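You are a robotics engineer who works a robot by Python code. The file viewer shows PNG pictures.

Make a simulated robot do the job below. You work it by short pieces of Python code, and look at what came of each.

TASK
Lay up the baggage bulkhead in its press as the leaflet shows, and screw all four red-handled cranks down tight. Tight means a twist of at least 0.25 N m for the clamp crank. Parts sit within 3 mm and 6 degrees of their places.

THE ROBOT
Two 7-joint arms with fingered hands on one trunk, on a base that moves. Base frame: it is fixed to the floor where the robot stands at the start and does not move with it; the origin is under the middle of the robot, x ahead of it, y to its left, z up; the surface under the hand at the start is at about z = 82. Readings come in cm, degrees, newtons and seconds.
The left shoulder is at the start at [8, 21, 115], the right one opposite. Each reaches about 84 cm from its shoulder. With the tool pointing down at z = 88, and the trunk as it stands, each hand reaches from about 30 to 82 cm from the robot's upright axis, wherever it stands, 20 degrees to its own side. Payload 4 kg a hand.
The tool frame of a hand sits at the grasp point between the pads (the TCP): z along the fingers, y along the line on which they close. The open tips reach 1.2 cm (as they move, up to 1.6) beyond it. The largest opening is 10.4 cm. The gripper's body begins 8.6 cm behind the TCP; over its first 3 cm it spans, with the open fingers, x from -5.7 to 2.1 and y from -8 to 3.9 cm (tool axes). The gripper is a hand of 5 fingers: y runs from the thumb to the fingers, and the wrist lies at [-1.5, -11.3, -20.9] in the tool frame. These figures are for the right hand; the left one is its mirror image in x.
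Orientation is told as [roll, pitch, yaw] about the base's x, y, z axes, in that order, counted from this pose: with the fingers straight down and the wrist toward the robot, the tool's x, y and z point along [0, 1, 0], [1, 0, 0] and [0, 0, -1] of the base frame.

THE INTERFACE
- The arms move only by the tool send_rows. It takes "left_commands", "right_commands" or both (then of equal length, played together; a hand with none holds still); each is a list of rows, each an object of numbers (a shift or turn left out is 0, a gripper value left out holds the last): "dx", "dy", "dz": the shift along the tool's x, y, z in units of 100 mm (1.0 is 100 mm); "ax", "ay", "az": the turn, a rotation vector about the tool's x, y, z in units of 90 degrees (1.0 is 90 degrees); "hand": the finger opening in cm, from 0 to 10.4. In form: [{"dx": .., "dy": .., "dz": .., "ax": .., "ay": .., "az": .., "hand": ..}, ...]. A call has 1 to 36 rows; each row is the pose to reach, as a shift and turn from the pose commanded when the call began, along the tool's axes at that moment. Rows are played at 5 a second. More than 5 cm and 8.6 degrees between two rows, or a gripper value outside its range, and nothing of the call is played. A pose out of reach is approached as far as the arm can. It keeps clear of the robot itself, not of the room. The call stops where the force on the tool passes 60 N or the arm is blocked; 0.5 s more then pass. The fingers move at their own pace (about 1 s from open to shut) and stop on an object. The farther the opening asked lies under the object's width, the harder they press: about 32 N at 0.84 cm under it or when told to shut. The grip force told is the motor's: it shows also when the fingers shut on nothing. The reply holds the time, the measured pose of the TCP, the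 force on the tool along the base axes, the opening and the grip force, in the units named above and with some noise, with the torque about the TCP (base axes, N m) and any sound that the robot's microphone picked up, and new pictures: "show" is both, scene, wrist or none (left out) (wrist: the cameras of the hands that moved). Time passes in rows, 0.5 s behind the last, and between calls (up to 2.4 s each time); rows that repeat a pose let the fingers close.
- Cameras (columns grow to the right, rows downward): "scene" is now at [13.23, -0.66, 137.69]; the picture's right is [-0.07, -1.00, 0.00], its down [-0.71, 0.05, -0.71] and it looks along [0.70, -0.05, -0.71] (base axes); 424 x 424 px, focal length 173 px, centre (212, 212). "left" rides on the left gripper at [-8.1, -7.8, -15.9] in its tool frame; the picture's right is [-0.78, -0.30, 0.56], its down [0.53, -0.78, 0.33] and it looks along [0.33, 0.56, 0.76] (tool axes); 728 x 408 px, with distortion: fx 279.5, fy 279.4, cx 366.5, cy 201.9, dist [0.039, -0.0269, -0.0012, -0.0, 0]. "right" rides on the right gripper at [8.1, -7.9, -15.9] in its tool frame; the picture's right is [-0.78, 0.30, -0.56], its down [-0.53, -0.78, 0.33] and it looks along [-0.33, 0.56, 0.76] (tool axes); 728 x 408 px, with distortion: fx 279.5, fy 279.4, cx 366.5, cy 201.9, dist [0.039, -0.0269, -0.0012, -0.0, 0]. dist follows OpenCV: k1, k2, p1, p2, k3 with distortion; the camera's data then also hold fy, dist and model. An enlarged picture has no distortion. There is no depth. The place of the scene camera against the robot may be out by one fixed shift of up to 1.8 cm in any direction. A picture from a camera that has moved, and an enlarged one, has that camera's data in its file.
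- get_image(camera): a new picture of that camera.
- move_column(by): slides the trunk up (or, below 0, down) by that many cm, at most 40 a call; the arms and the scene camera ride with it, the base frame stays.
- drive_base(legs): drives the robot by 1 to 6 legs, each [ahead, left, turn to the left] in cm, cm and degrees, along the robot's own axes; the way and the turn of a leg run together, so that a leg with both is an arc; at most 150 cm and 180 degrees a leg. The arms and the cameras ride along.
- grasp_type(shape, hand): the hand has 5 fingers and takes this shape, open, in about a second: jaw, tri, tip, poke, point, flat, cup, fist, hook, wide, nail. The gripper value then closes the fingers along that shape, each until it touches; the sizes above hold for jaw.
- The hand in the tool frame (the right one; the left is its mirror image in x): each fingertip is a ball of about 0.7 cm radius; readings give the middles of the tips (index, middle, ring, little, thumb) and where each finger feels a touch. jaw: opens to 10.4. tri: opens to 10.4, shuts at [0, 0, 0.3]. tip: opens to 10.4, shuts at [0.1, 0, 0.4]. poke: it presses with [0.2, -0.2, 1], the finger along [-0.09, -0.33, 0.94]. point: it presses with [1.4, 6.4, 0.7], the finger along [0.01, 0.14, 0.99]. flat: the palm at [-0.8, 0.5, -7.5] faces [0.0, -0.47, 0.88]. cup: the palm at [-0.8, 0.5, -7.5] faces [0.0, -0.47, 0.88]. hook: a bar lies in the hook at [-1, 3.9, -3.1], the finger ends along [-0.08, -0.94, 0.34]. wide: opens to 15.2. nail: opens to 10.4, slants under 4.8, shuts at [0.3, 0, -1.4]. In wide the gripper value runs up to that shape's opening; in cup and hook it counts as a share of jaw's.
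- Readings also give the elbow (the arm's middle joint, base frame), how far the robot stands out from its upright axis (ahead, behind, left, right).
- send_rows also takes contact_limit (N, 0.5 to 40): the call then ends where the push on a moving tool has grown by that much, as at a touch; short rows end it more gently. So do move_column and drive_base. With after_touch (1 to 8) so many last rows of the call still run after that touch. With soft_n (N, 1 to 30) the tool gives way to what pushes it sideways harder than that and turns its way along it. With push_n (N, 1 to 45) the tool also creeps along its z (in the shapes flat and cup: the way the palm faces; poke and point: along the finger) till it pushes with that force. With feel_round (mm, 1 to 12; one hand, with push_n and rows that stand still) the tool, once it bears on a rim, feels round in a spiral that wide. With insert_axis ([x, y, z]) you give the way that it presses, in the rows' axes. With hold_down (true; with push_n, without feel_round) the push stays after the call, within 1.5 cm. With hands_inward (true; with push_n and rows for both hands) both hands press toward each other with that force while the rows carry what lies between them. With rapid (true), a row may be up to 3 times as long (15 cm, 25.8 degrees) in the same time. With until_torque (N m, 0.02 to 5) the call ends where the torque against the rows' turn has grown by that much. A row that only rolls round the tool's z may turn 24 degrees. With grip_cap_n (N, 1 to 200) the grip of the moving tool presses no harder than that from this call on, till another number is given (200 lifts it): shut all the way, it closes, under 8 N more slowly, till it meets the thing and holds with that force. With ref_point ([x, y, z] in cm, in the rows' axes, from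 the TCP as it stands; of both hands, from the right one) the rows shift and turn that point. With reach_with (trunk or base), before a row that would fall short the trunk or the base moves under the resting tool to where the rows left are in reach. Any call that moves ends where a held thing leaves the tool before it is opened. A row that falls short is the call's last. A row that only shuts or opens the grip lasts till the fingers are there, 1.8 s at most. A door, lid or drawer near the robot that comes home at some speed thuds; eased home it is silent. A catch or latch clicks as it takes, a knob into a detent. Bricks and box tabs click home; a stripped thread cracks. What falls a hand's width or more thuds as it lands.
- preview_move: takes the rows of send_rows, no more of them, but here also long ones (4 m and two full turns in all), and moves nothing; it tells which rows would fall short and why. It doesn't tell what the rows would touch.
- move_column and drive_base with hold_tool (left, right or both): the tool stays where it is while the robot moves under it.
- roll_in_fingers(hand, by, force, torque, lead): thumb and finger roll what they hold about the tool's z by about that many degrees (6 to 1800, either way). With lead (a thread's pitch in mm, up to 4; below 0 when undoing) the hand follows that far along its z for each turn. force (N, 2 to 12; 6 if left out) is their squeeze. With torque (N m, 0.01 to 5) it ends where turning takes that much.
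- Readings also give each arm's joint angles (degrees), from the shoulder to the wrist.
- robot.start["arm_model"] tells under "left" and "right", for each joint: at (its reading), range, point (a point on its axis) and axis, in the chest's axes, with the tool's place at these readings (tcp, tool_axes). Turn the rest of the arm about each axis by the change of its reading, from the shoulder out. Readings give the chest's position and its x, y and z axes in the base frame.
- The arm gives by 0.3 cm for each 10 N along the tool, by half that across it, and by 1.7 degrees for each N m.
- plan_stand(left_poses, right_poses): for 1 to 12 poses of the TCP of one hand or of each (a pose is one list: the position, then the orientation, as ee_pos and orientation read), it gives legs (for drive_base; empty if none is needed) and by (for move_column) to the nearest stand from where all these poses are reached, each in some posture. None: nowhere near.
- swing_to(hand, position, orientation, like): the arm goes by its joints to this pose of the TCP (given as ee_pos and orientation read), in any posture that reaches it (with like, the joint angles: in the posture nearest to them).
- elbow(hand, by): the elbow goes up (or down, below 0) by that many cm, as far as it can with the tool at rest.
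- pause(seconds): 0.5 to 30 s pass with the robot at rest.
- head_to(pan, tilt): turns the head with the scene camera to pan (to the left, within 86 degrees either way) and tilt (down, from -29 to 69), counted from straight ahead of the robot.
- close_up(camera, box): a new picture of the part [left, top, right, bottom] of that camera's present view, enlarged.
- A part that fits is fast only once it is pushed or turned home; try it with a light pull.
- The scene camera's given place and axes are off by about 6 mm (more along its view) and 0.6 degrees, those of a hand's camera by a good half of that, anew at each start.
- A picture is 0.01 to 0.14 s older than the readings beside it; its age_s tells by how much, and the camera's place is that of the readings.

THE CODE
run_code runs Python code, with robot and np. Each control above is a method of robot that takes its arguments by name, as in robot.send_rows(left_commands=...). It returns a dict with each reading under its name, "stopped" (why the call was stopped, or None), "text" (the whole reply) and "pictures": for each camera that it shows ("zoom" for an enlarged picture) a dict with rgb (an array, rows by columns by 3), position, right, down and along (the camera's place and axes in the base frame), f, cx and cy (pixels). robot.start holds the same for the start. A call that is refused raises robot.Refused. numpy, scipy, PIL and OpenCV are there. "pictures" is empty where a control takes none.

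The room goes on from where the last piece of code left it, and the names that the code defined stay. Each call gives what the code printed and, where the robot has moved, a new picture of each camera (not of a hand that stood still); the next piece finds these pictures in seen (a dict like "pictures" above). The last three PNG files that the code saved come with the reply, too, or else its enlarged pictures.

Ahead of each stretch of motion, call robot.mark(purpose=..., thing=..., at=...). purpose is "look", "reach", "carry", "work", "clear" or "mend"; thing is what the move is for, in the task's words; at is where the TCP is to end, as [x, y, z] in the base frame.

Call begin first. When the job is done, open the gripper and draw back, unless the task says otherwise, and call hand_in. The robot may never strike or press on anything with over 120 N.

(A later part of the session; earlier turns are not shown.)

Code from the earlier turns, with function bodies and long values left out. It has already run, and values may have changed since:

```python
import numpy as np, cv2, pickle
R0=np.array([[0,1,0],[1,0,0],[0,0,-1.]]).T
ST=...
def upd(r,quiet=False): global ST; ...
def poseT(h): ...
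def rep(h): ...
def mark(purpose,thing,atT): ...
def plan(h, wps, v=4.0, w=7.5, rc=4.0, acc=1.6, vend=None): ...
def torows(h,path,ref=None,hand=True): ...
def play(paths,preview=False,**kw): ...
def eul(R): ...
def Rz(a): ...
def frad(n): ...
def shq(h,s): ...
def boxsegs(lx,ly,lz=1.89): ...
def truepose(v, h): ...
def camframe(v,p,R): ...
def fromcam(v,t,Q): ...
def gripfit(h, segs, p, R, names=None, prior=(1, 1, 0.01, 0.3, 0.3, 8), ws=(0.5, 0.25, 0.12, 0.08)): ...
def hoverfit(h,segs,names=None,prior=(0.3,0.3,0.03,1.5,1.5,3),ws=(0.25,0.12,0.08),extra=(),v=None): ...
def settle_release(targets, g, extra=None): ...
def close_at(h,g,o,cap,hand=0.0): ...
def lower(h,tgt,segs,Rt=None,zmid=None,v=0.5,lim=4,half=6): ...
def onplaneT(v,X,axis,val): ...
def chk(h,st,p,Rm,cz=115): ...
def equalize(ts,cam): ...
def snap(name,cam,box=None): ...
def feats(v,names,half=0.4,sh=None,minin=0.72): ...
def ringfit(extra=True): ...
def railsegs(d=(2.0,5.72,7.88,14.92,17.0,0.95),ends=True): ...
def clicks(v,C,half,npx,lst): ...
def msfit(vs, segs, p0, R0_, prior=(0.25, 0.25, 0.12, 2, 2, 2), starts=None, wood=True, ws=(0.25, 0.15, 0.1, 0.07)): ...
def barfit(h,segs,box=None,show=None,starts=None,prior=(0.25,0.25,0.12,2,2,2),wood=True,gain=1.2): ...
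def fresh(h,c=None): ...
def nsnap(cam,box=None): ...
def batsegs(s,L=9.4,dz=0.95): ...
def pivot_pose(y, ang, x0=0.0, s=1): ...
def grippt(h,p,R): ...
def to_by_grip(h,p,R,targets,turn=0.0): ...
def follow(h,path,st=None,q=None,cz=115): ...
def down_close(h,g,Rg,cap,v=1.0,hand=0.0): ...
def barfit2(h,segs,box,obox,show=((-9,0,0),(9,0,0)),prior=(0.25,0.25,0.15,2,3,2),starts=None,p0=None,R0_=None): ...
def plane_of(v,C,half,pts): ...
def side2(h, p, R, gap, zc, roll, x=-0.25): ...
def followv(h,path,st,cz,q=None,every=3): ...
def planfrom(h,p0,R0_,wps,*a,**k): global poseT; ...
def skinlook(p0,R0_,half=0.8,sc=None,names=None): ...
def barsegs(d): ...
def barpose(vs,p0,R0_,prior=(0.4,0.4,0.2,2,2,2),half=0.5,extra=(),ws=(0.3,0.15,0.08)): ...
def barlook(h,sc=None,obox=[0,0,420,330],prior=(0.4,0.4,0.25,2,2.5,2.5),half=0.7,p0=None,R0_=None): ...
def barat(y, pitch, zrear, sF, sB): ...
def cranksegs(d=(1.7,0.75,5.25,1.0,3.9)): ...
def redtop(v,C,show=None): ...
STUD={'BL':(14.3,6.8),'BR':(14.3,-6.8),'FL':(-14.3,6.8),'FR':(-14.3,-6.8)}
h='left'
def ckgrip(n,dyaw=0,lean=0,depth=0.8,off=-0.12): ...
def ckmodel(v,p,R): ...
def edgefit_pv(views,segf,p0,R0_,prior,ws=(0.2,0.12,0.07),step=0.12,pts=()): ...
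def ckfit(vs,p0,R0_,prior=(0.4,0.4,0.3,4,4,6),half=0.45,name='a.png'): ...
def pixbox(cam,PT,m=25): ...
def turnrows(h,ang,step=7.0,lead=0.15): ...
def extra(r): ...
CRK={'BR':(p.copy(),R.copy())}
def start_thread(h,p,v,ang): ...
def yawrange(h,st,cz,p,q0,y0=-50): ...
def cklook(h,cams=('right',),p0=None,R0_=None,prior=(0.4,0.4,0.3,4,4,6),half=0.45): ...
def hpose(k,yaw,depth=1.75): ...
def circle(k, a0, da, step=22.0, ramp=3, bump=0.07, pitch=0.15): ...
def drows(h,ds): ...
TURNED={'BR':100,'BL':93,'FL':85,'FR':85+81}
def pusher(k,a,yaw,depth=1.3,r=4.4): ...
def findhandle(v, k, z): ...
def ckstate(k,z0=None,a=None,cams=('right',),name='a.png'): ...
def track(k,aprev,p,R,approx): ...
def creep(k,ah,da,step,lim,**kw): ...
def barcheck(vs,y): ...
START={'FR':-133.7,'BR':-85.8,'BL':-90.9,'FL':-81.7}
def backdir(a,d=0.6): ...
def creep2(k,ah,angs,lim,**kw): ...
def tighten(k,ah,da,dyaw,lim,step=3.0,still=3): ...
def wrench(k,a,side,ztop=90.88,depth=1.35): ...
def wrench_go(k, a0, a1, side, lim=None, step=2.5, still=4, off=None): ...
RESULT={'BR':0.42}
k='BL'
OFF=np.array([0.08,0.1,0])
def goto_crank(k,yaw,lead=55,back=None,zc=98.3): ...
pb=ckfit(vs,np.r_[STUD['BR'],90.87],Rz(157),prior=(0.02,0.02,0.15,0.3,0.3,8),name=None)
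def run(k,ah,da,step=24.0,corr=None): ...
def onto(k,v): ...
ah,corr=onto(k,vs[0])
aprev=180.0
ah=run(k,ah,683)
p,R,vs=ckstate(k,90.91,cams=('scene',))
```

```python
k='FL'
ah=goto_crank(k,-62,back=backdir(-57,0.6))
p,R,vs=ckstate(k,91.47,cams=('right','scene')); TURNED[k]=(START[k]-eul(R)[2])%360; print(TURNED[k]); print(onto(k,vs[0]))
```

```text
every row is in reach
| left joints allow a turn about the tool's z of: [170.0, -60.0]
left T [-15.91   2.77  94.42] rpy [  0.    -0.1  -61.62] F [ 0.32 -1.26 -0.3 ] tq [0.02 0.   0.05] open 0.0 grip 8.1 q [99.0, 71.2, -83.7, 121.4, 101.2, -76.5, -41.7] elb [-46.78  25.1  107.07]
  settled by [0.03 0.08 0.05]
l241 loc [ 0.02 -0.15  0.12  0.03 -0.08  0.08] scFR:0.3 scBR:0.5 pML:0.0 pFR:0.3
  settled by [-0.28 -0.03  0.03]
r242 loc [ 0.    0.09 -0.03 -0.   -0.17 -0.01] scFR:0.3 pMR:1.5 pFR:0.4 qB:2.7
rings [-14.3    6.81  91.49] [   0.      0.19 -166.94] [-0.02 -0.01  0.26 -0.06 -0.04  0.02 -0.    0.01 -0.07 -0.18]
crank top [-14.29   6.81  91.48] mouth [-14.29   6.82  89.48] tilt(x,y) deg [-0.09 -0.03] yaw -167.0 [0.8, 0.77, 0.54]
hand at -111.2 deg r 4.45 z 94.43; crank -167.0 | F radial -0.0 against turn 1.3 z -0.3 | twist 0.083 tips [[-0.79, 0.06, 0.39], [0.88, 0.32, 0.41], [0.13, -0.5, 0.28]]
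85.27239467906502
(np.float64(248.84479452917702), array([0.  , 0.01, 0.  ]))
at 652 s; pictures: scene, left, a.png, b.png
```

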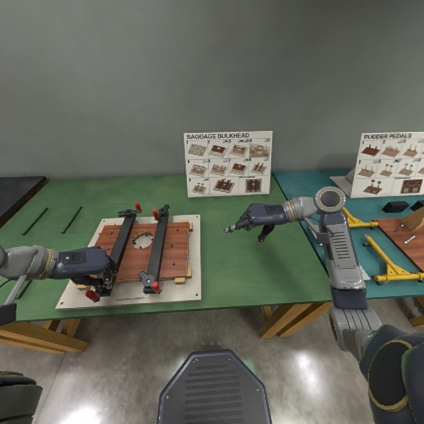

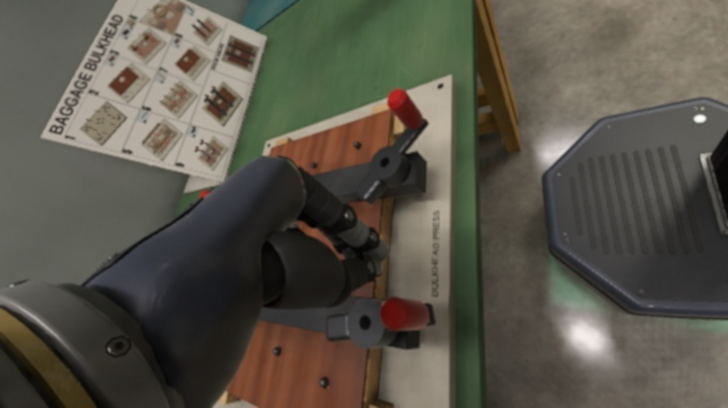

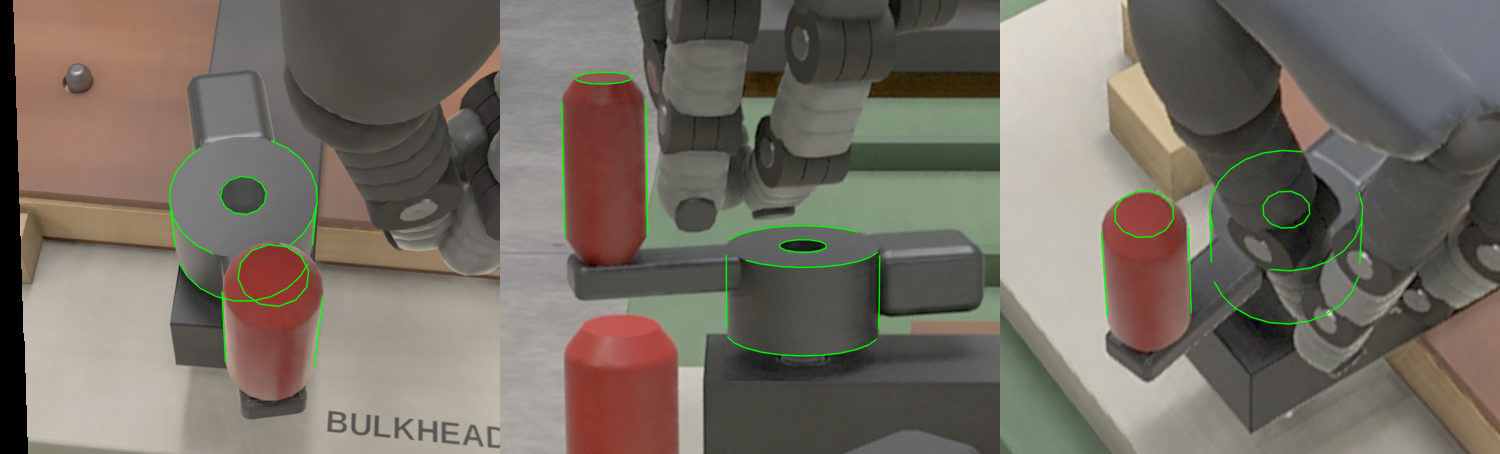

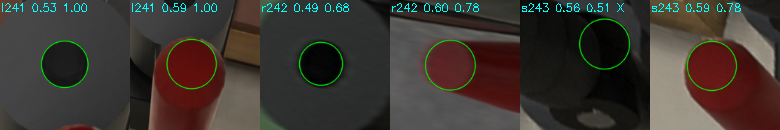

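```python
print(k,h,CRK,TURNED,START,RESULT if 'RESULT' in globals() else None)
rep('left')
```

```text
FL left {'BR': (array([14.32, -6.81, 90.86]), array([[-0.92, -0.38,  0.  ],
       [ 0.38, -0.92, -0.  ],
       [ 0.  , -0.  ,  1.  ]])), 'BL': (array([14.31,  6.8 , 90.89]), array([[ 0.1,  1. ,  0. ],
       [-1. ,  0.1, -0. ],
       [-0. , -0. ,  1. ]])), 'FL': (array([-14.29,   6.81,  91.48]), array([[-0.97,  0.23, -0.  ],
       [-0.23, -0.97, -0.  ],
       [-0.  , -0.  ,  1.  ]])), 'FR': (array([-14.32,  -6.78,  90.94]), array([[-0.66,  0.75, -0.  ],
       [-0.75, -0.66,  0.  ],
       [ 0.  ,  0.  ,  1.  ]]))} {'BR': np.float64(1560.9882336578619), 'BL': np.float64(1433.5042364926703), 'FL': np.float64(85.27239467906502), 'FR': np.float64(1437.5956743231775)} {'FR': -133.7, 'BR': -85.8, 'BL': -90.9, 'FL': -81.7} {'BR': 0.42}
left T [-15.91   2.85  94.5 ] rpy [  0.2   -0.19 -61.86] F [ 0.32 -1.26 -0.3 ] tq [0.02 0.   0.05] open 0.0 grip 8.1 q [99.0, 71.2, -83.7, 121.4, 101.2, -76.5, -41.7] elb [-46.78  25.1  107.07]
at 652 s; pictures: none, as the robot has not moved
```

```python
ah,corr=onto(k,vs[0]); print(ah,corr)
aprev=eul(CRK[k][1])[2]
ah0=ah
ah=run(k,ah,690,corr=corr)
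p,R,vs=ckstate(k,91.48-0.15*660/360,cams=('right','scene'))
track(k,aprev,p,R,663)
```

```text
248.84479452917702 [0.   0.01 0.  ]
| left joints allow a turn about the tool's z of: [170.0, -100.0]
left T [-13.78   2.34  94.03] rpy [  0.    -0.3  -61.82] F [0.95 0.75 1.  ] tq [-0.04  0.03  0.  ] open 0.0 grip 3.5 q [91.7, 60.4, -76.0, 117.8, 93.0, -86.4, -39.5] elb [-43.21  23.09 101.74]
658.9 None
  settled by [0.21 0.18 0.19]
l244 loc [ 0.12 -0.14  0.08  0.   -0.05 -0.02] scFR:0.4 scBR:0.2 pML:0.1 pMR:0.3 pFR:0.5
  settled by [-0.27 -0.03  0.03]
r245 loc [-0.07  0.14 -0.01 -0.07 -0.24 -0.06] scFR:0.3 pBL:1.5 pMR:1.5 pFR:0.2
rings [-14.3    6.81  91.22] [  -0.     -0.09 -106.94] [ 0.01  0.16  0.05 -0.09 -0.46 -0.04  0.08 -0.37 -0.04 -0.04]
crank top [-14.3    6.81  91.22] mouth [-14.29   6.81  89.22] tilt(x,y) deg [-0.22  0.1 ] yaw -106.6 [0.86, 0.67, 0.62]
hand at -81.8 deg r 4.52 z 94.13; crank -106.6 | F radial -1.0 against turn 0.7 z 1.0 | twist 0.047 tips [[-0.82, 0.43, 0.44], [0.94, 0.41, 0.43], [0.13, -0.5, 0.28]]
turned by 660 total 745 -> expected top 91.195, measured 91.223
at 659 s; pictures: scene, left, a.png, b.png
```

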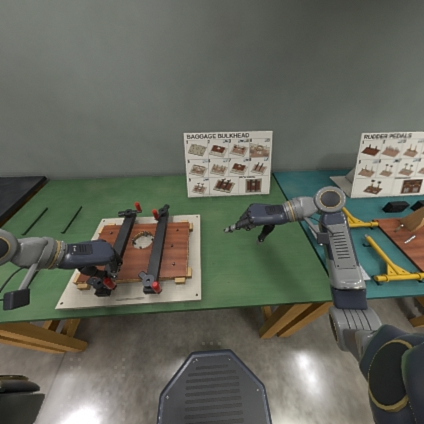

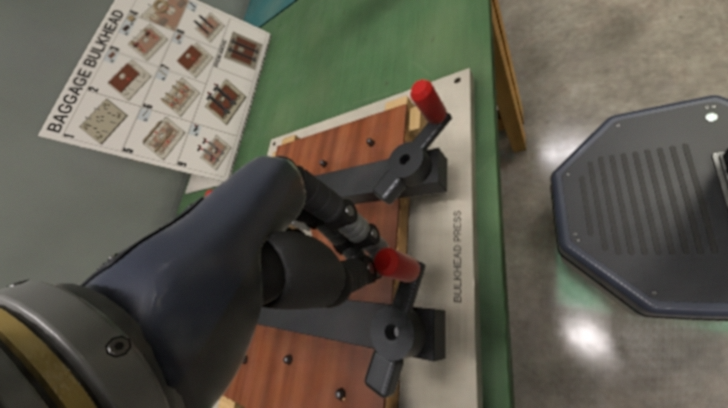

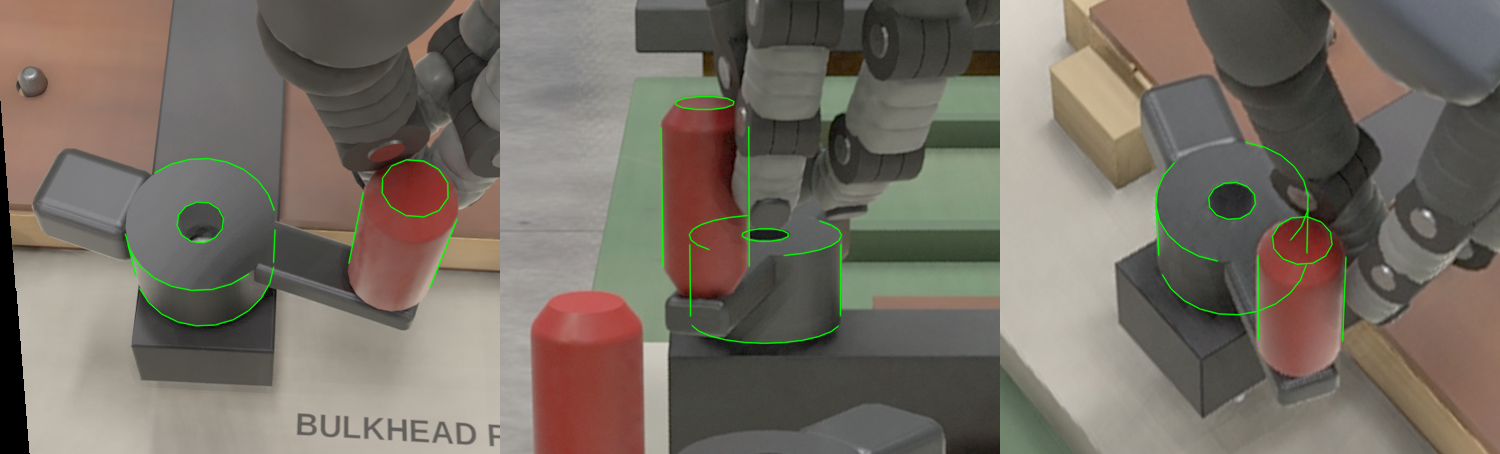

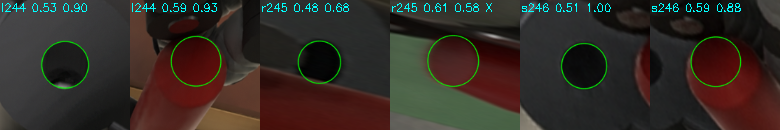

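```python
ah,corr=onto(k,vs[0]); print(ah,corr)
aprev=eul(CRK[k][1])[2]
ah=run(k,ah,696,corr=corr)
p,R,vs=ckstate(k,90.92,cams=('right','scene'))
track(k,aprev,p,R,696)
```

```text
278.20855845005724 [-0.01  0.08  0.  ]
| left joints allow a turn about the tool's z of: [160.0, -100.0]
left T [-11.91   3.12  93.78] rpy [  0.    -0.3  -61.82] F [ 3.1   1.19 -0.3 ] tq [ 0.03 -0.    0.02] open 0.0 grip 8.3 q [88.7, 60.9, -75.1, 113.6, 92.7, -86.0, -41.1] elb [-41.61  23.51 102.11]
665.8 [[-0.9, 0.16, 0.67], None, None, None, None]
  settled by [0.08 0.13 0.15]
l247 loc [ 0.04 -0.1   0.11 -0.01 -0.07 -0.05] scFR:0.6 scBR:0.2 pBL:0.3 pML:1.0 pFL:1.6 pMR:0.4 pFR:0.8
  settled by [-0.28 -0.04  0.04]
r248 loc [ 0.09  0.15 -0.02 -0.08 -0.04 -0.02] scFR:0.6 pML:9.2 pMR:1.3 pFR:0.3 qB:3.8
rings [-14.32   6.8   90.94] [ -0.    -0.07 -84.21] [ 0.31  0.14  0.36 -0.05  0.3  -0.    0.06 -0.27]
crank top [-14.31   6.81  90.94] mouth [-14.32   6.81  88.94] tilt(x,y) deg [0.22 0.01] yaw -84.4 [0.61, 0.71, 0.75]
hand at -56.3 deg r 4.46 z 93.85; crank -84.4 | F radial -0.9 against turn 3.2 z -0.3 | twist 0.165 tips [[-0.8, 0.28, 0.38], [0.86, 0.14, 0.33], [0.02, -0.11, 0.21]]
turned by 698 total 1443 -> expected top 90.904, measured 90.938
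at 674 s; pictures: scene, left, a.png, b.png
```

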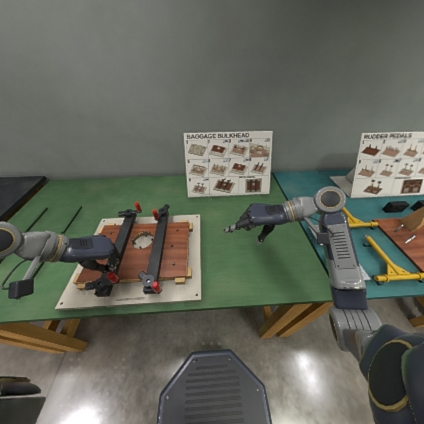

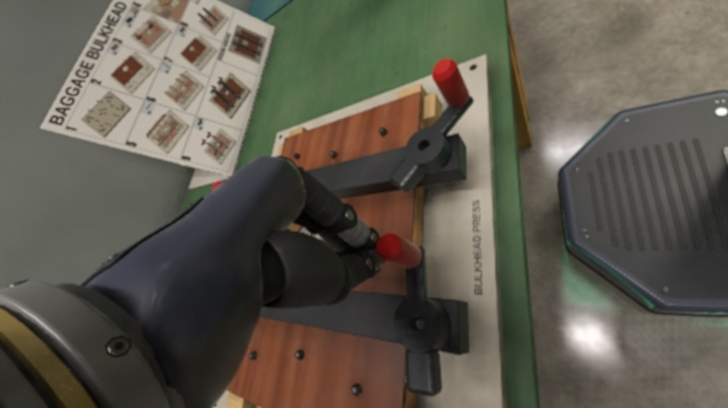

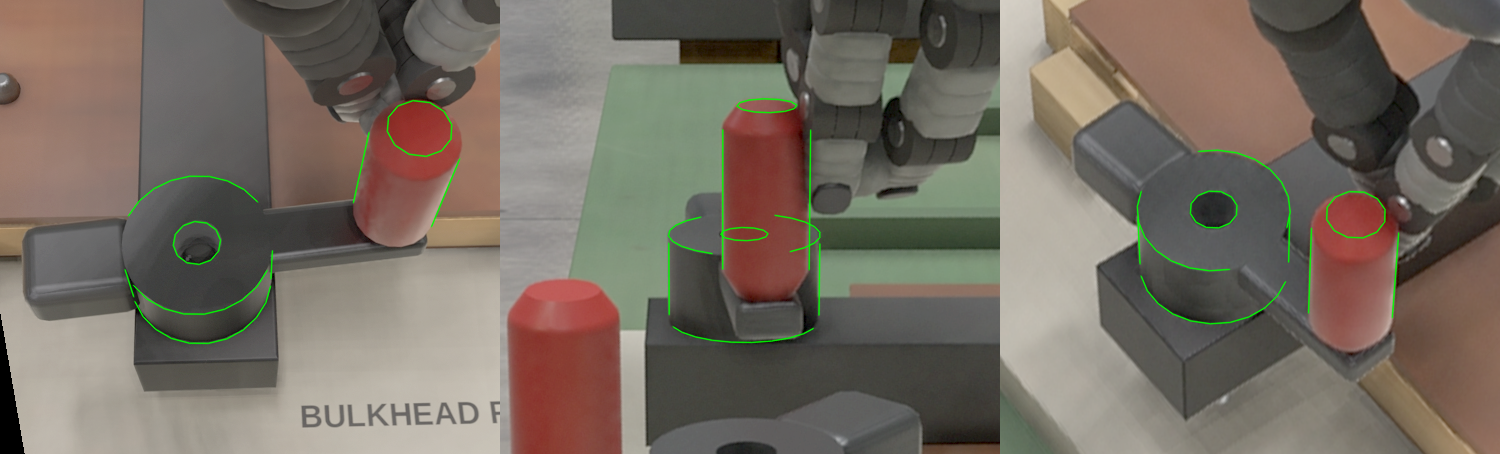

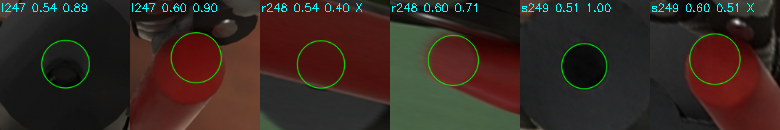

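```python
ah,corr=onto(k,vs[0]); print(ah,corr)
aprev=eul(CRK[k][1])[2]
ah,hit=tighten(k,ah,115,0,10,step=3.5,still=3); print(ah,hit)
p,R,vs=ckstate(k,90.9,cams=('right','scene'))
track(k,aprev,p,R,105)
```

```text
303.74787870272803 [-0.01  0.02  0.  ]
STOPPED: stopped in row 16 (left hand): the force on the tool changed by as much as was asked; the commanded pose now lies on the row's line, as far along as the tool got
| left joints allow a turn about the tool's z of: [170.0, -70.0] / stopped in row 16 (left hand): the force on the tool changed by as much as was asked; the commanded pose now lies on the row's line, as far along as the tool got
left T [-15.02   2.89  93.86] rpy [  0.3   -0.3  -61.62] F [4.44 2.04 0.4 ] tq [-0.06  0.02 -0.02] open 0.0 grip 7.8 q [95.6, 58.5, -76.2, 120.0, 92.9, -88.2, -40.9] elb [-44.87  22.26 101.05]
{'left_force': [4.8, 0.9, 0.4], 'left_wrist_torque': [-0.05, 0.03, -0.02], 'left_gripper_force': 7.8}
259.52734692830904 True
  settled by [-0.09  0.14  0.07]
l250 loc [ 0.07 -0.2   0.1  -0.01  0.   -0.06] scFR:0.3 scBR:0.1 pML:0.7 pFL:0.5 pFR:0.4
  settled by [-0.27 -0.01  0.02]
r251 loc [-0.    0.1  -0.02 -0.01 -0.17 -0.  ] scFR:0.3 pMR:1.5 pFR:0.3 qB:2.4
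rings [-14.31   6.8   90.91] [  -0.     -0.11 -126.5 ] [-0.07  0.05  0.03 -0.11 -0.04  0.06 -0.05 -0.02]
crank top [-14.3    6.81  90.9 ] mouth [-14.3    6.81  88.9 ] tilt(x,y) deg [-0.07  0.03] yaw -126.4 [0.84, 0.77, 0.51]
hand at -101.6 deg r 4.09 z 93.89; crank -126.4 | F radial -4.3 against turn 2.4 z 0.4 | twist 0.141 tips [[-0.83, 0.35, 0.33], [0.86, 0.1, 0.31], [0.02, -0.11, 0.21]]
turned by 42 total 1485 -> expected top 90.886, measured 90.901
at 679 s; pictures: scene, left, a.png, b.png
```

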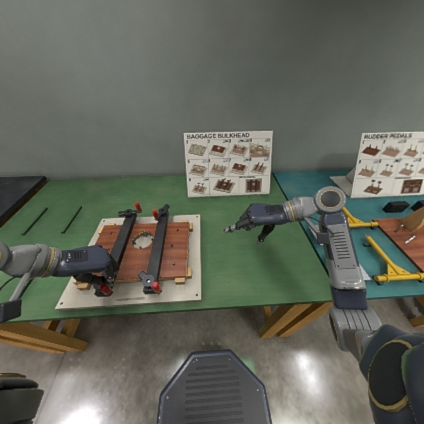

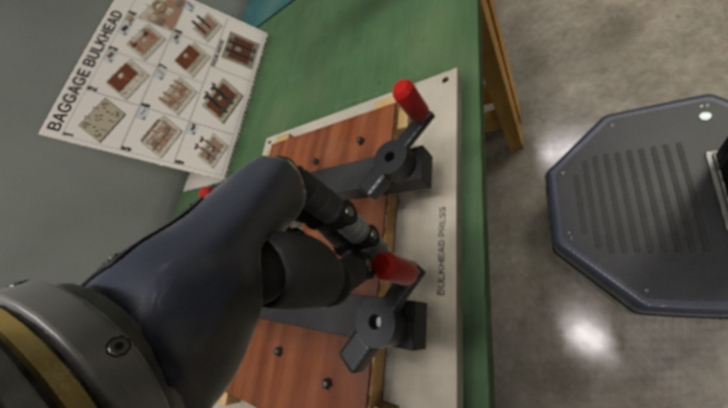

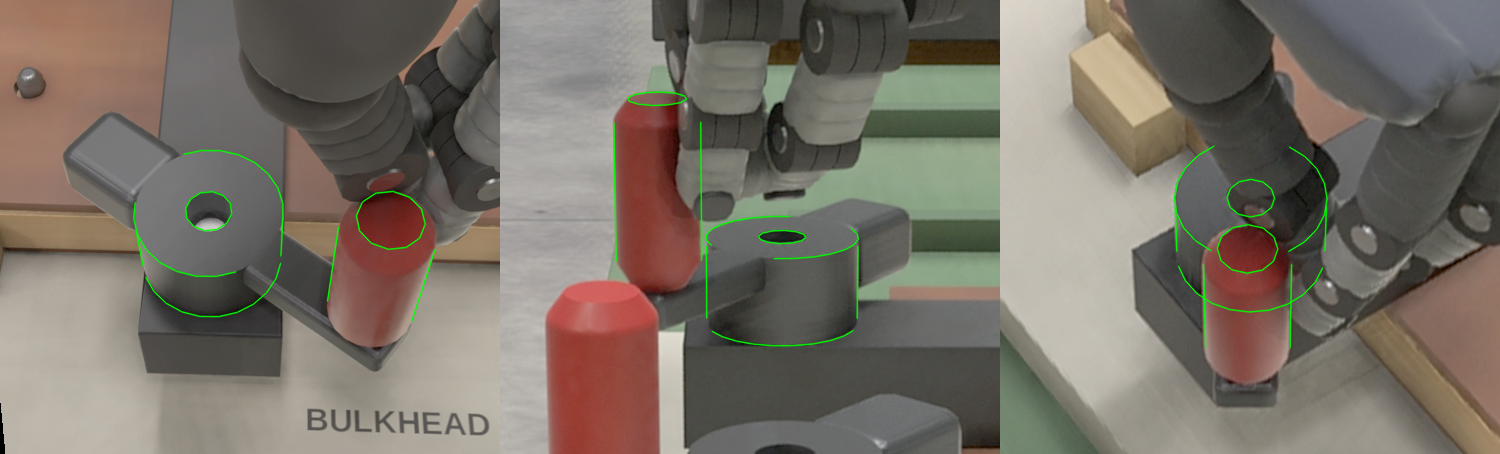

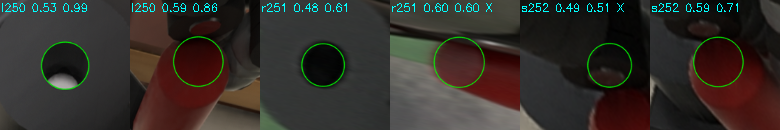

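```python
THB=np.array([0,-1.25,0])
uu=lambda a:np.array([np.cos(np.radians(a)),np.sin(np.radians(a)),0])
def thumbpush(k,v,da,lim,step=2.5,still=3,blend=25.0,dyaw=0.0,dz=0.0,dry=False):
    p0,Rh=poseT(h); pt,Rt=truepose(v,h); c=np.r_[STUD[k],0]; t0=pt+Rh@THB-c
    r0=np.hypot(*t0[:2]); a0=np.degrees(np.arctan2(t0[1],t0[0])); n=int(np.ceil(da/step)); ts=list(np.arange(1,n+1)/n)+[1.0]*still
    pa=[]
    for t in ts:
        s=min(1,t*da/blend); s=s*s*(3-2*s)*0.5+0.5*s; R=Rz(dyaw*t)@Rh
        th=(r0+(4.4-r0)*s)*uu(a0-t*da)-r0*uu(a0)
        pa.append((p0+Rh@THB+th-R@THB+[0,0,-0.15*t*da/360+dz*s],R,None))
    rows=torows(h,pa,hand=False); t=robot.preview_move(left_commands=rows)['text'].split('\n')[0]
    print('thumb from r %.2f angle %.1f to %.1f; rows %d;'%(r0,a0,a0-da,len(rows)),t); assert 'every row is in reach' in t,t
    if dry: return
    mark('work','crank',pa[-1][0])
    r=upd(robot.send_rows(left_commands=rows,**({'contact_limit':lim} if lim else {}))); extra(r); rep(h)
    print({kk:vv for kk,vv in r.items() if kk.startswith(h) and ('force' in kk or 'torque' in kk or 'touch' in kk)})
    if 'left_mean force' in r: ST['left_force']=r['left_mean force']
    return r
aprev=eul(CRK[k][1])[2]
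r=thumbpush(k,vs[0],64,13,step=2.5,still=4)
p,R,vs=ckstate(k,90.88,cams=('right','scene'))
track(k,aprev,p,R,65)
```

```text
thumb from r 3.22 angle -116.0 to -180.0; rows 30; every row is in reach
STOPPED: stopped in row 17 (left hand): the force on the tool changed by as much as was asked; the commanded pose now lies on the row's line, as far along as the tool got
| left joints allow a turn about the tool's z of: [180.0, -50.0] / stopped in row 17 (left hand): the force on the tool changed by as much as was asked; the commanded pose now lies on the row's line, as far along as the tool got
left T [-17.76   2.99  94.13] rpy [  0.    -0.4  -62.12] F [ 0.17 -4.39  2.8 ] tq [ 0.06 -0.    0.01] open 0.0 grip 7.8 q [101.3, 57.1, -76.7, 123.4, 94.6, -90.8, -42.7] elb [-47.45  21.48 100.27]
{'left_force': [-0.9, -4.3, 2.8], 'left_wrist_torque': [0.06, -0.02, 0.01], 'left_gripper_force': 7.8}
  settled by [0.19 0.01 0.01]
l253 loc [ 0.1  -0.14  0.02 -0.02 -0.1  -0.07] scFR:0.3 scBR:0.5 pML:0.8 pFL:0.6 pFR:0.5
  settled by [-0.21 -0.17  0.05]
r254 loc [-0.06  0.09  0.02 -0.05 -0.12  0.04] scFR:0.5 pMR:1.4 pFR:0.6 qB:2.3
rings [-14.32   6.79  90.93] [  -0.     -0.03 -150.5 ] [-0.15  0.02  0.   -0.   -0.09  0.03]
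crank top [-14.31   6.8   90.92] mouth [-14.31   6.8   88.92] tilt(x,y) deg [-0.02  0.04] yaw -150.2 [0.71, 0.64, 0.43]
hand at -130.4 deg r 5.20 z 94.10; crank -150.2 | F radial 2.0 against turn 3.9 z 2.8 | twist 0.165 tips [[-0.75, -0.01, 0.31], [0.94, 0.23, 0.33], [0.03, 0.2, 0.1]]
turned by 24 total 1508 -> expected top 90.876, measured 90.921
at 691 s; pictures: scene, left, a.png, b.png
```

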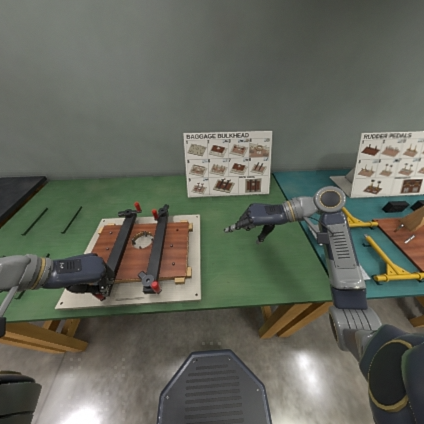

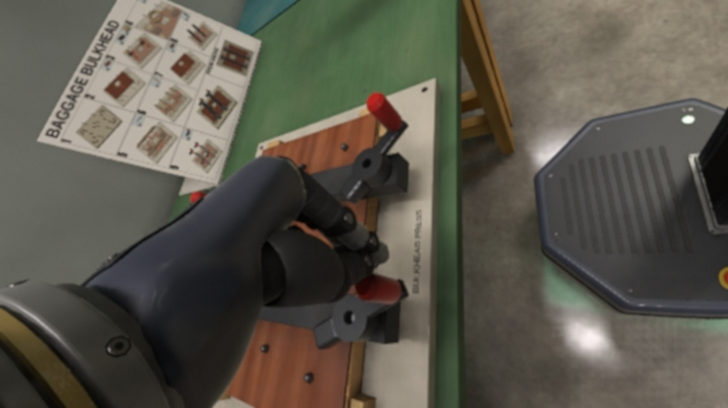

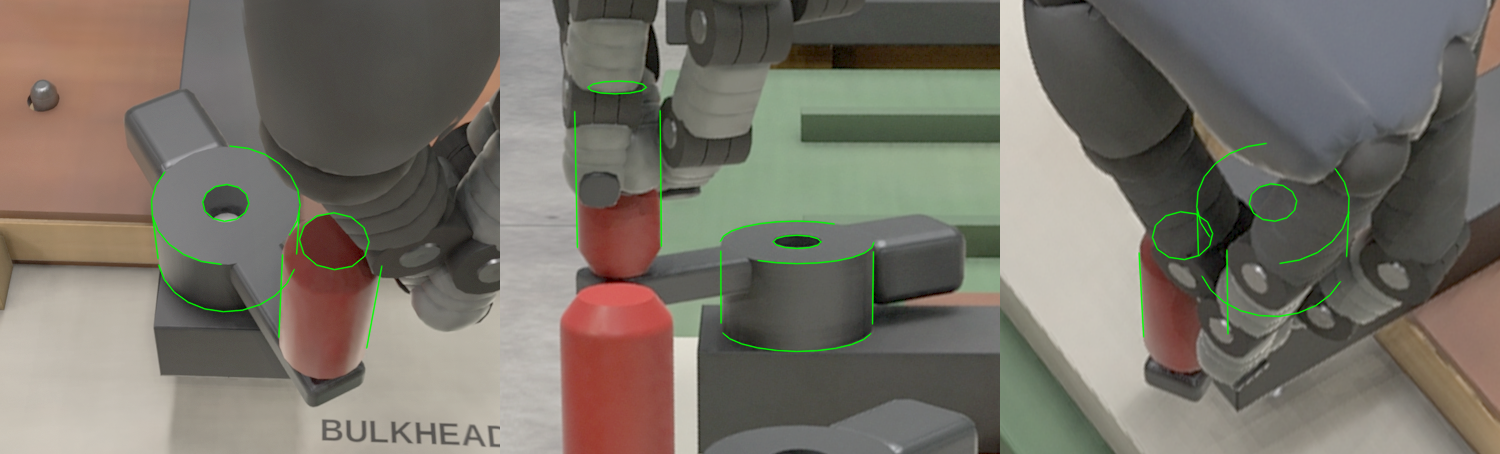

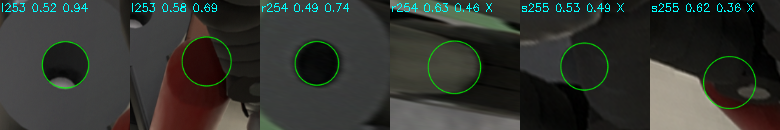

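```python
def nestpush(k,v,a0,a1,lim,n1=(1.5,-1.18),lead=0.3,step=2.5,still=4,blend=0.7,dyaw=0.0,z1=93.85,dry=False):
    p0,Rh=poseT(h); pt,Rt=truepose(v,h); c=np.r_[STUD[k],0]
    d=c+4.4*uu(a0)-pt; d[2]=0; n0=Rh.T@d; n1=np.r_[n1,0]
    n=int(np.ceil((a0-a1)/step)); ts=list(np.arange(1,n+1)/n)+[1.0]*still; pa=[]
    r0,r1=np.hypot(*n0[:2]),np.hypot(*n1[:2]); b0,b1=np.arctan2(n0[1],n0[0]),np.arctan2(n1[1],n1[0])
    for t in ts:
        s=min(1,t/blend); R=Rz(dyaw*t)@Rh; rr=r0+(r1-r0)*s; bb=b0+(b1-b0)*s
        q=c+4.4*uu(a0+(a1-a0)*t-np.degrees(lead/4.4)*t)-R@np.array([rr*np.cos(bb),rr*np.sin(bb),0]); q[2]=pt[2]+(z1-pt[2])*s
        pa.append((q-pt+p0,R,None))
    rows=torows(h,pa,hand=False); t=robot.preview_move(left_commands=rows)['text'].split('\n')[0]
    e=pa[-1][0]-p0+pt-c
    print('handle now at',n0.round(2),'end TCP r %.2f angle %.1f; rows %d;'%(np.hypot(*e[:2]),np.degrees(np.arctan2(e[1],e[0])),len(rows)),t); assert 'every row is in reach' in t,t
    if dry: return
    mark('work','crank',pa[-1][0])
    r=upd(robot.send_rows(left_commands=rows,**({'contact_limit':lim} if lim else {}))); extra(r); rep(h)
    print({kk:vv for kk,vv in r.items() if kk.startswith(h) and ('force' in kk or 'torque' in kk or 'touch' in kk)})
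    if 'left_mean force' in r: ST['left_force']=r['left_mean force']
    return r
aprev=eul(CRK[k][1])[2]
r=nestpush(k,vs[0],aprev,-196,15,blend=0.6)
p,R,vs=ckstate(k,90.88,cams=('right','scene'))
track(k,aprev,p,R,45)
```

```text
handle now at [ 0.44 -1.77 -0.01] end TCP r 4.92 angle -177.1; rows 23; every row is in reach
STOPPED: stopped in row 17 (left hand): the force on the tool changed by as much as was asked; the commanded pose now lies on the row's line, as far along as the tool got
| left joints allow a turn about the tool's z of: [180.0, -50.0] / stopped in row 17 (left hand): the force on the tool changed by as much as was asked; the commanded pose now lies on the row's line, as far along as the tool got
left T [-19.56   5.    93.82] rpy [  0.2   -0.8  -62.72] F [ 1.66 -8.24  2.7 ] tq [-0.03 -0.05 -0.07] open 0.0 grip 8.0 q [106.2, 51.8, -73.4, 122.7, 94.5, -98.4, -48.4] elb [-48.8   19.18  98.09]
{'left_force': [-0.4, -8.4, 2.7], 'left_wrist_torque': [-0.04, -0.04, -0.07], 'left_gripper_force': 8.0, 'left_touch': [None, [0.9, 0.08, 0.67], None, None, None]}
  settled by [0.07 0.08 0.15]
l256 loc [ 0.04 -0.18  0.08 -0.05 -0.03  0.02] scBR:0.3 pFL:0.4 pFR:0.2 qL:35.8
  settled by [-0.16 -0.12 -0.06]
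r257 loc [ 0.04  0.06  0.06 -0.1  -0.18 -0.08] scFR:0.2 pBR:0.7 pMR:0.8 pFR:0.2 qL:1.9
rings [-14.32   6.8   90.92] [   0.    0. -178.] [0.03 0.02]
crank top [-14.33   6.81  90.91] mouth [-14.31   6.81  88.91] tilt(x,y) deg [-0.46 -0.07] yaw -175.7 [0.56, 0.61, 0.48]
hand at -159.4 deg r 5.54 z 93.94; crank -175.7 | F radial -1.0 against turn 8.3 z 2.7 | twist 0.390 tips [[-0.75, -0.01, 0.31], [1.03, 0.4, 0.52], [0.03, 0.26, 0.12]]
turned by 26 total 1534 -> expected top 90.866, measured 90.913
at 697 s; pictures: scene, left, a.png, b.png
```

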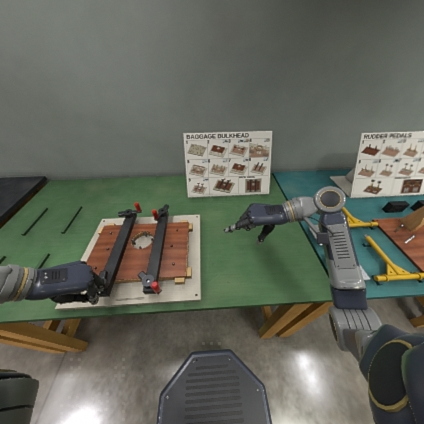

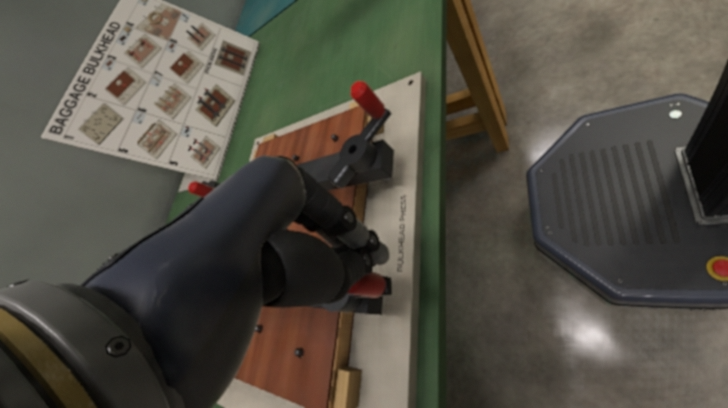

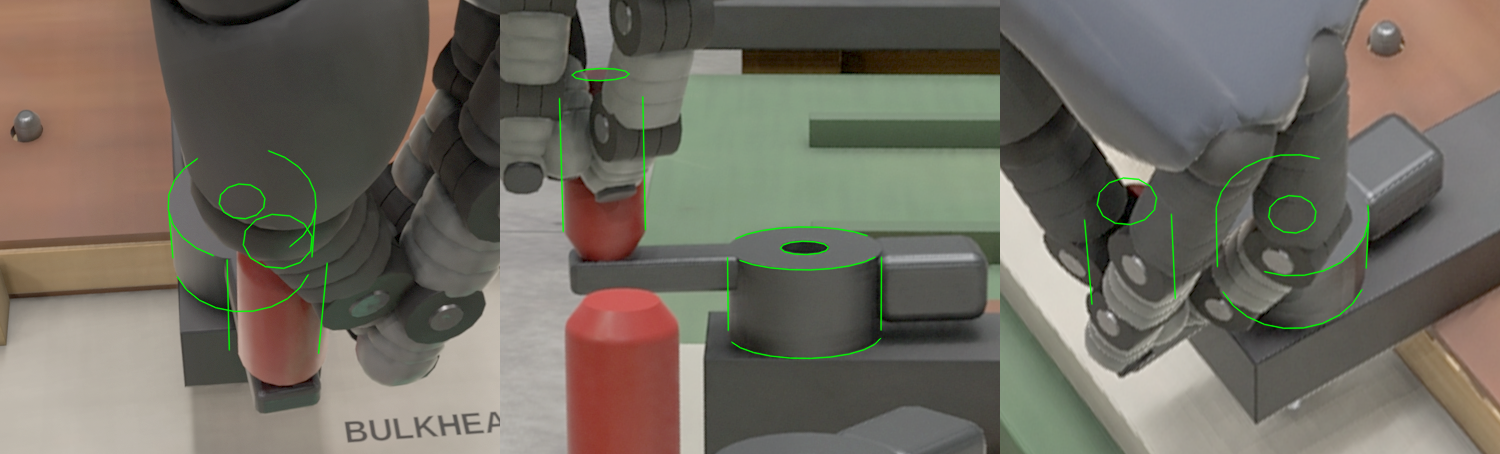

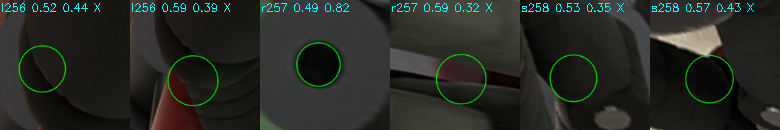

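```python
aprev=-174.0; TURNED[k]-=1.7
pt,Rt=truepose(vs[0],h); n0=poseT(h)[1].T@np.r_[(np.r_[STUD[k],0]+4.4*uu(aprev)-pt)[:2],0]
r=nestpush(k,vs[0],aprev,aprev-10,7,n1=tuple(n0[:2]),lead=0.0,step=1.5,still=5,z1=pt[2])
p,R,vs=ckstate(k,90.88,a=-183,cams=('right','scene'))
track(k,aprev,p,R,8)
```

```text
handle now at [ 1.42 -0.94 -0.  ] end TCP r 5.36 angle -167.3; rows 12; every row is in reach
STOPPED: stopped in row 7 (left hand): the force on the tool changed by as much as was asked; the commanded pose now lies on the row's line, as far along as the tool got
| left joints allow a turn about the tool's z of: [180.0, -50.0] / stopped in row 7 (left hand): the force on the tool changed by as much as was asked; the commanded pose now lies on the row's line, as far along as the tool got
left T [-19.61   5.    93.9 ] rpy [  0.6   -1.   -62.22] F [ 3.09 -8.2   1.1 ] tq [-0.   -0.06 -0.08] open 0.0 grip 7.5 q [106.6, 50.7, -72.7, 123.1, 94.0, -99.3, -48.5] elb [-48.69  18.92  97.76]
{'left_force': [1.0, -8.7, 1.1], 'left_wrist_torque': [-0.02, -0.06, -0.08], 'left_gripper_force': 7.5, 'left_touch': [None, [0.99, 0.11, 0.68], None, None, None]}
  settled by [ 0.01  0.1  -0.01]
l259 loc [-0.04 -0.22  0.02  0.03 -0.03 -0.1 ] scBR:0.5 pBL:0.9 pFR:0.4 qF:20.5
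  settled by [-0.17 -0.12 -0.05]
r260 loc [ 0.06  0.05  0.03 -0.09 -0.17 -0.04] scFR:0.3 pMR:1.3 pFR:0.3 qL:1.5
rings [-14.33   6.8   90.91] [  0.   0. 177.] [0.04 0.03]
crank top [-14.33   6.8   90.92] mouth [-14.33   6.81  88.92] tilt(x,y) deg [ 0.03 -0.15] yaw 177.9 [0.54, 0.65, 0.45]
hand at -160.1 deg r 5.58 z 93.97; crank 177.9 | F radial -3.4 against turn 8.1 z 1.1 | twist 0.408 tips [[-0.75, -0.01, 0.31], [0.94, 0.47, 0.63], [0.03, 0.26, 0.12]]
turned by 8 total 1540 -> expected top 90.863, measured 90.916
at 699 s; pictures: scene, a.png, b.png
```

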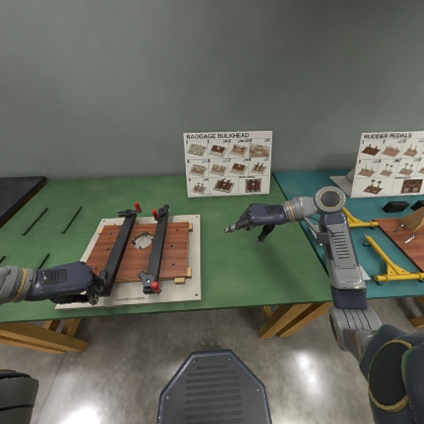

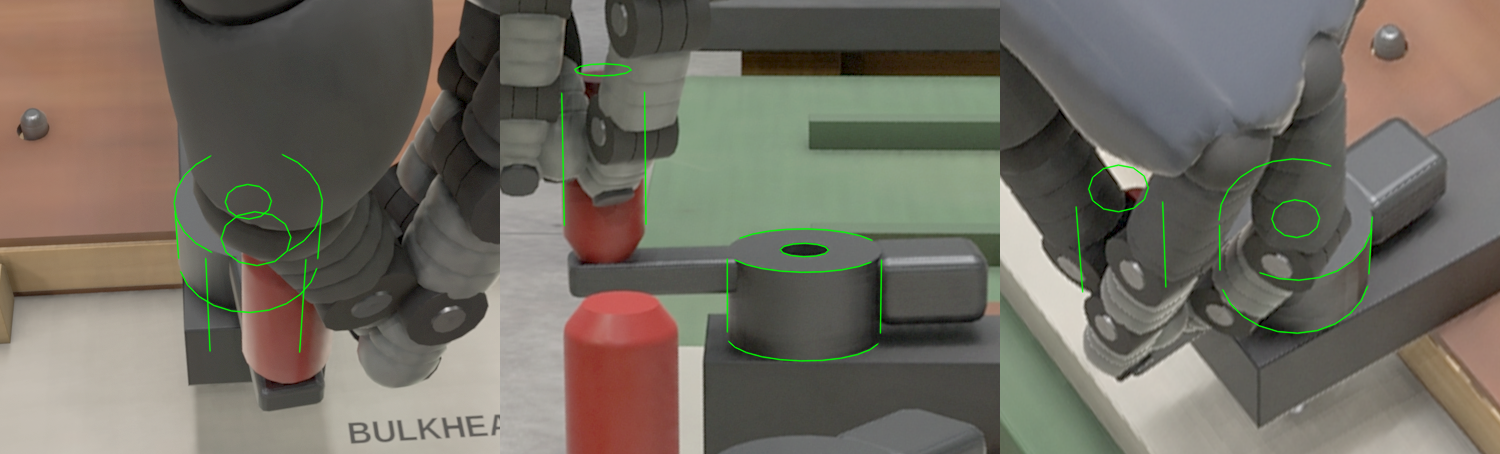

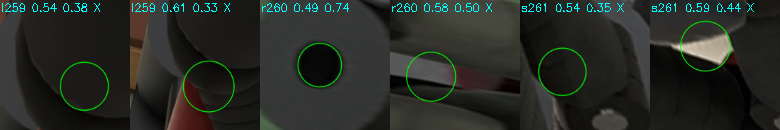

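```python
RESULT['FL']=0.6; CRK['FL']=(CRK['FL'][0],Rz(-173.5))
print('true-measured offset now',(poseT(h)[0]-truepose(vs[0],h)[0]).round(2))
NEST=np.array([1.5,-1.18,0])
def nestpose(k,a,yaw,z=93.85):
    R=Rz(yaw)@R0; q=np.r_[STUD[k],0]+4.4*uu(a)-R@NEST; q[2]=z; return q,R
k='FR'; a0=eul(CRK[k][1])[2]; print(a0)
yawf=lambda a:-45+(a-a0)*0.5
g,Rg=nestpose(k,a0+10,yawf(a0+10)); g=g+OFF
ph,Rh=poseT(h); b=backdir(-173.5,0.9); print(b,g)
w=[(ph+b+[0,0,0.3],None,None),(np.r_[(ph+b)[:2],97.8],None,None),(np.r_[g[:2],97.8],Rg,None),(np.r_[g[:2],96.6],Rg,None)]
pa=plan(h,w,3.6,7.5,2.0,0.9); print(len(pa))
full=plan(h,w,5,8,2.0,2)+[(g,Rg,None)]+[(nestpose(k,a,yawf(a))[0]+OFF,nestpose(k,a,yawf(a))[1],None) for a in np.arange(a0,a0-136,-15)]
print(len(full)); print(robot.preview_move(left_commands=torows(h,full[:36],hand=False))['text'][:400])
for q in pa: print(q[0].round(2))
```

```text
true-measured offset now [-0.02  0.2  -0.07]
-131.20924292009278
[ 0.1  -0.89  0.  ] [-16.56 -12.37  93.85]
12
19
every row is in reach
left fingertips at the last pose, as now bent (base frame): [[61.2, 4.3, 93.1], [62.4, 2.9, 92.8], [64.2, 2.6, 100.0], [65.2, 2.0, 100.4], [61.7, 3.6, 93.3]]
[-19.53   4.61  94.06]
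[-19.49   4.21  95.07]
[-19.46   4.02  96.98]
[-19.1   2.   97.8]
[-18.52  -1.3   97.8 ]
[-17.96  -4.44  97.8 ]
[-17.49  -7.11  97.8 ]
[-17.1   -9.33  97.8 ]
[-16.79 -11.08  97.8 ]
[-16.59 -12.22  97.65]
[-16.56 -12.37  96.97]
[-16.56 -12.37  96.6 ]
at 699 s; pictures: scene
```

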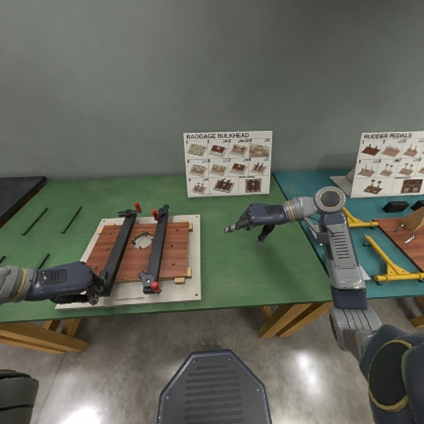

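```python
g=g-0.35*Rg[:,0]
w=[(ph+b+[0,0,0.3],None,None),(np.r_[(ph+b)[:2],97.8],None,None),(np.r_[g[:2],97.8],Rg,None),(np.r_[g[:2],96.6],Rg,None)]
pa=plan(h,w,3.6,7.5,2.0,0.9)
mark('reach','front right crank handle',pa[-1][0]); play({h:pa}); fresh(h); rep(h)
p,R,vs=ckstate(k,90.93,a=a0,cams=('right','scene'))
pt,Rt=truepose(vs[0],h); print('true',pt.round(2),'wanted',(g-OFF).round(2))
```

```text
| left joints allow a turn about the tool's z of: [230.0, -10.0]
left T [-16.62 -12.43  96.1 ] rpy [  0.4    0.7  -39.12] F [ 0.63 -0.05 -0.3 ] tq [-0.03  0.03 -0.02] open 0.0 grip 8.5 q [61.2, 61.1, -77.7, 141.5, 59.4, -89.0, 29.9] elb [-29.52  20.92 101.8 ]
  settled by [0.23 0.12 0.08]
left T [-16.39 -12.31  96.18] rpy [  0.4    0.77 -39.21] F [ 0.63 -0.05 -0.3 ] tq [-0.03  0.03 -0.02] open 0.0 grip 8.5 q [61.2, 61.1, -77.7, 141.5, 59.4, -89.0, 29.9] elb [-29.52  20.92 101.8 ]
l262 loc [ 0.12 -0.16 -0.1   0.06 -0.13  0.  ] scFR:0.7 scBR:1.0 pML:0.5 qF:0.7 qB:14.6
  settled by [ 0.02 -0.1   0.04]
r263 loc [-0.07  0.12 -0.09 -0.12 -0.1  -0.03] scFR:0.4 pML:1.4 pMR:1.5 pFR:0.6 qB:2.5
rings [-14.31  -6.8   90.94] [   0.     -0.07 -131.43] [-0.05 -0.02  0.01 -0.   -0.02  0.02]
crank top [-14.31  -6.79  90.94] mouth [-14.31  -6.78  88.94] tilt(x,y) deg [ 0.05 -0.04] yaw -131.3 [0.75, 0.74, 0.58]
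hand at -111.3 deg r 6.13 z 96.21; crank -131.3 | F radial -0.4 against turn 0.5 z -0.3 | twist 0.017 tips [[-0.83, -0.13, 0.31], [0.89, 0.28, 0.35], [0.13, 0.06, 0.17]]
true [-16.54 -12.5   96.21] wanted [-16.87 -12.74  93.85]
at 710 s; pictures: scene, left, a.png, b.png
```

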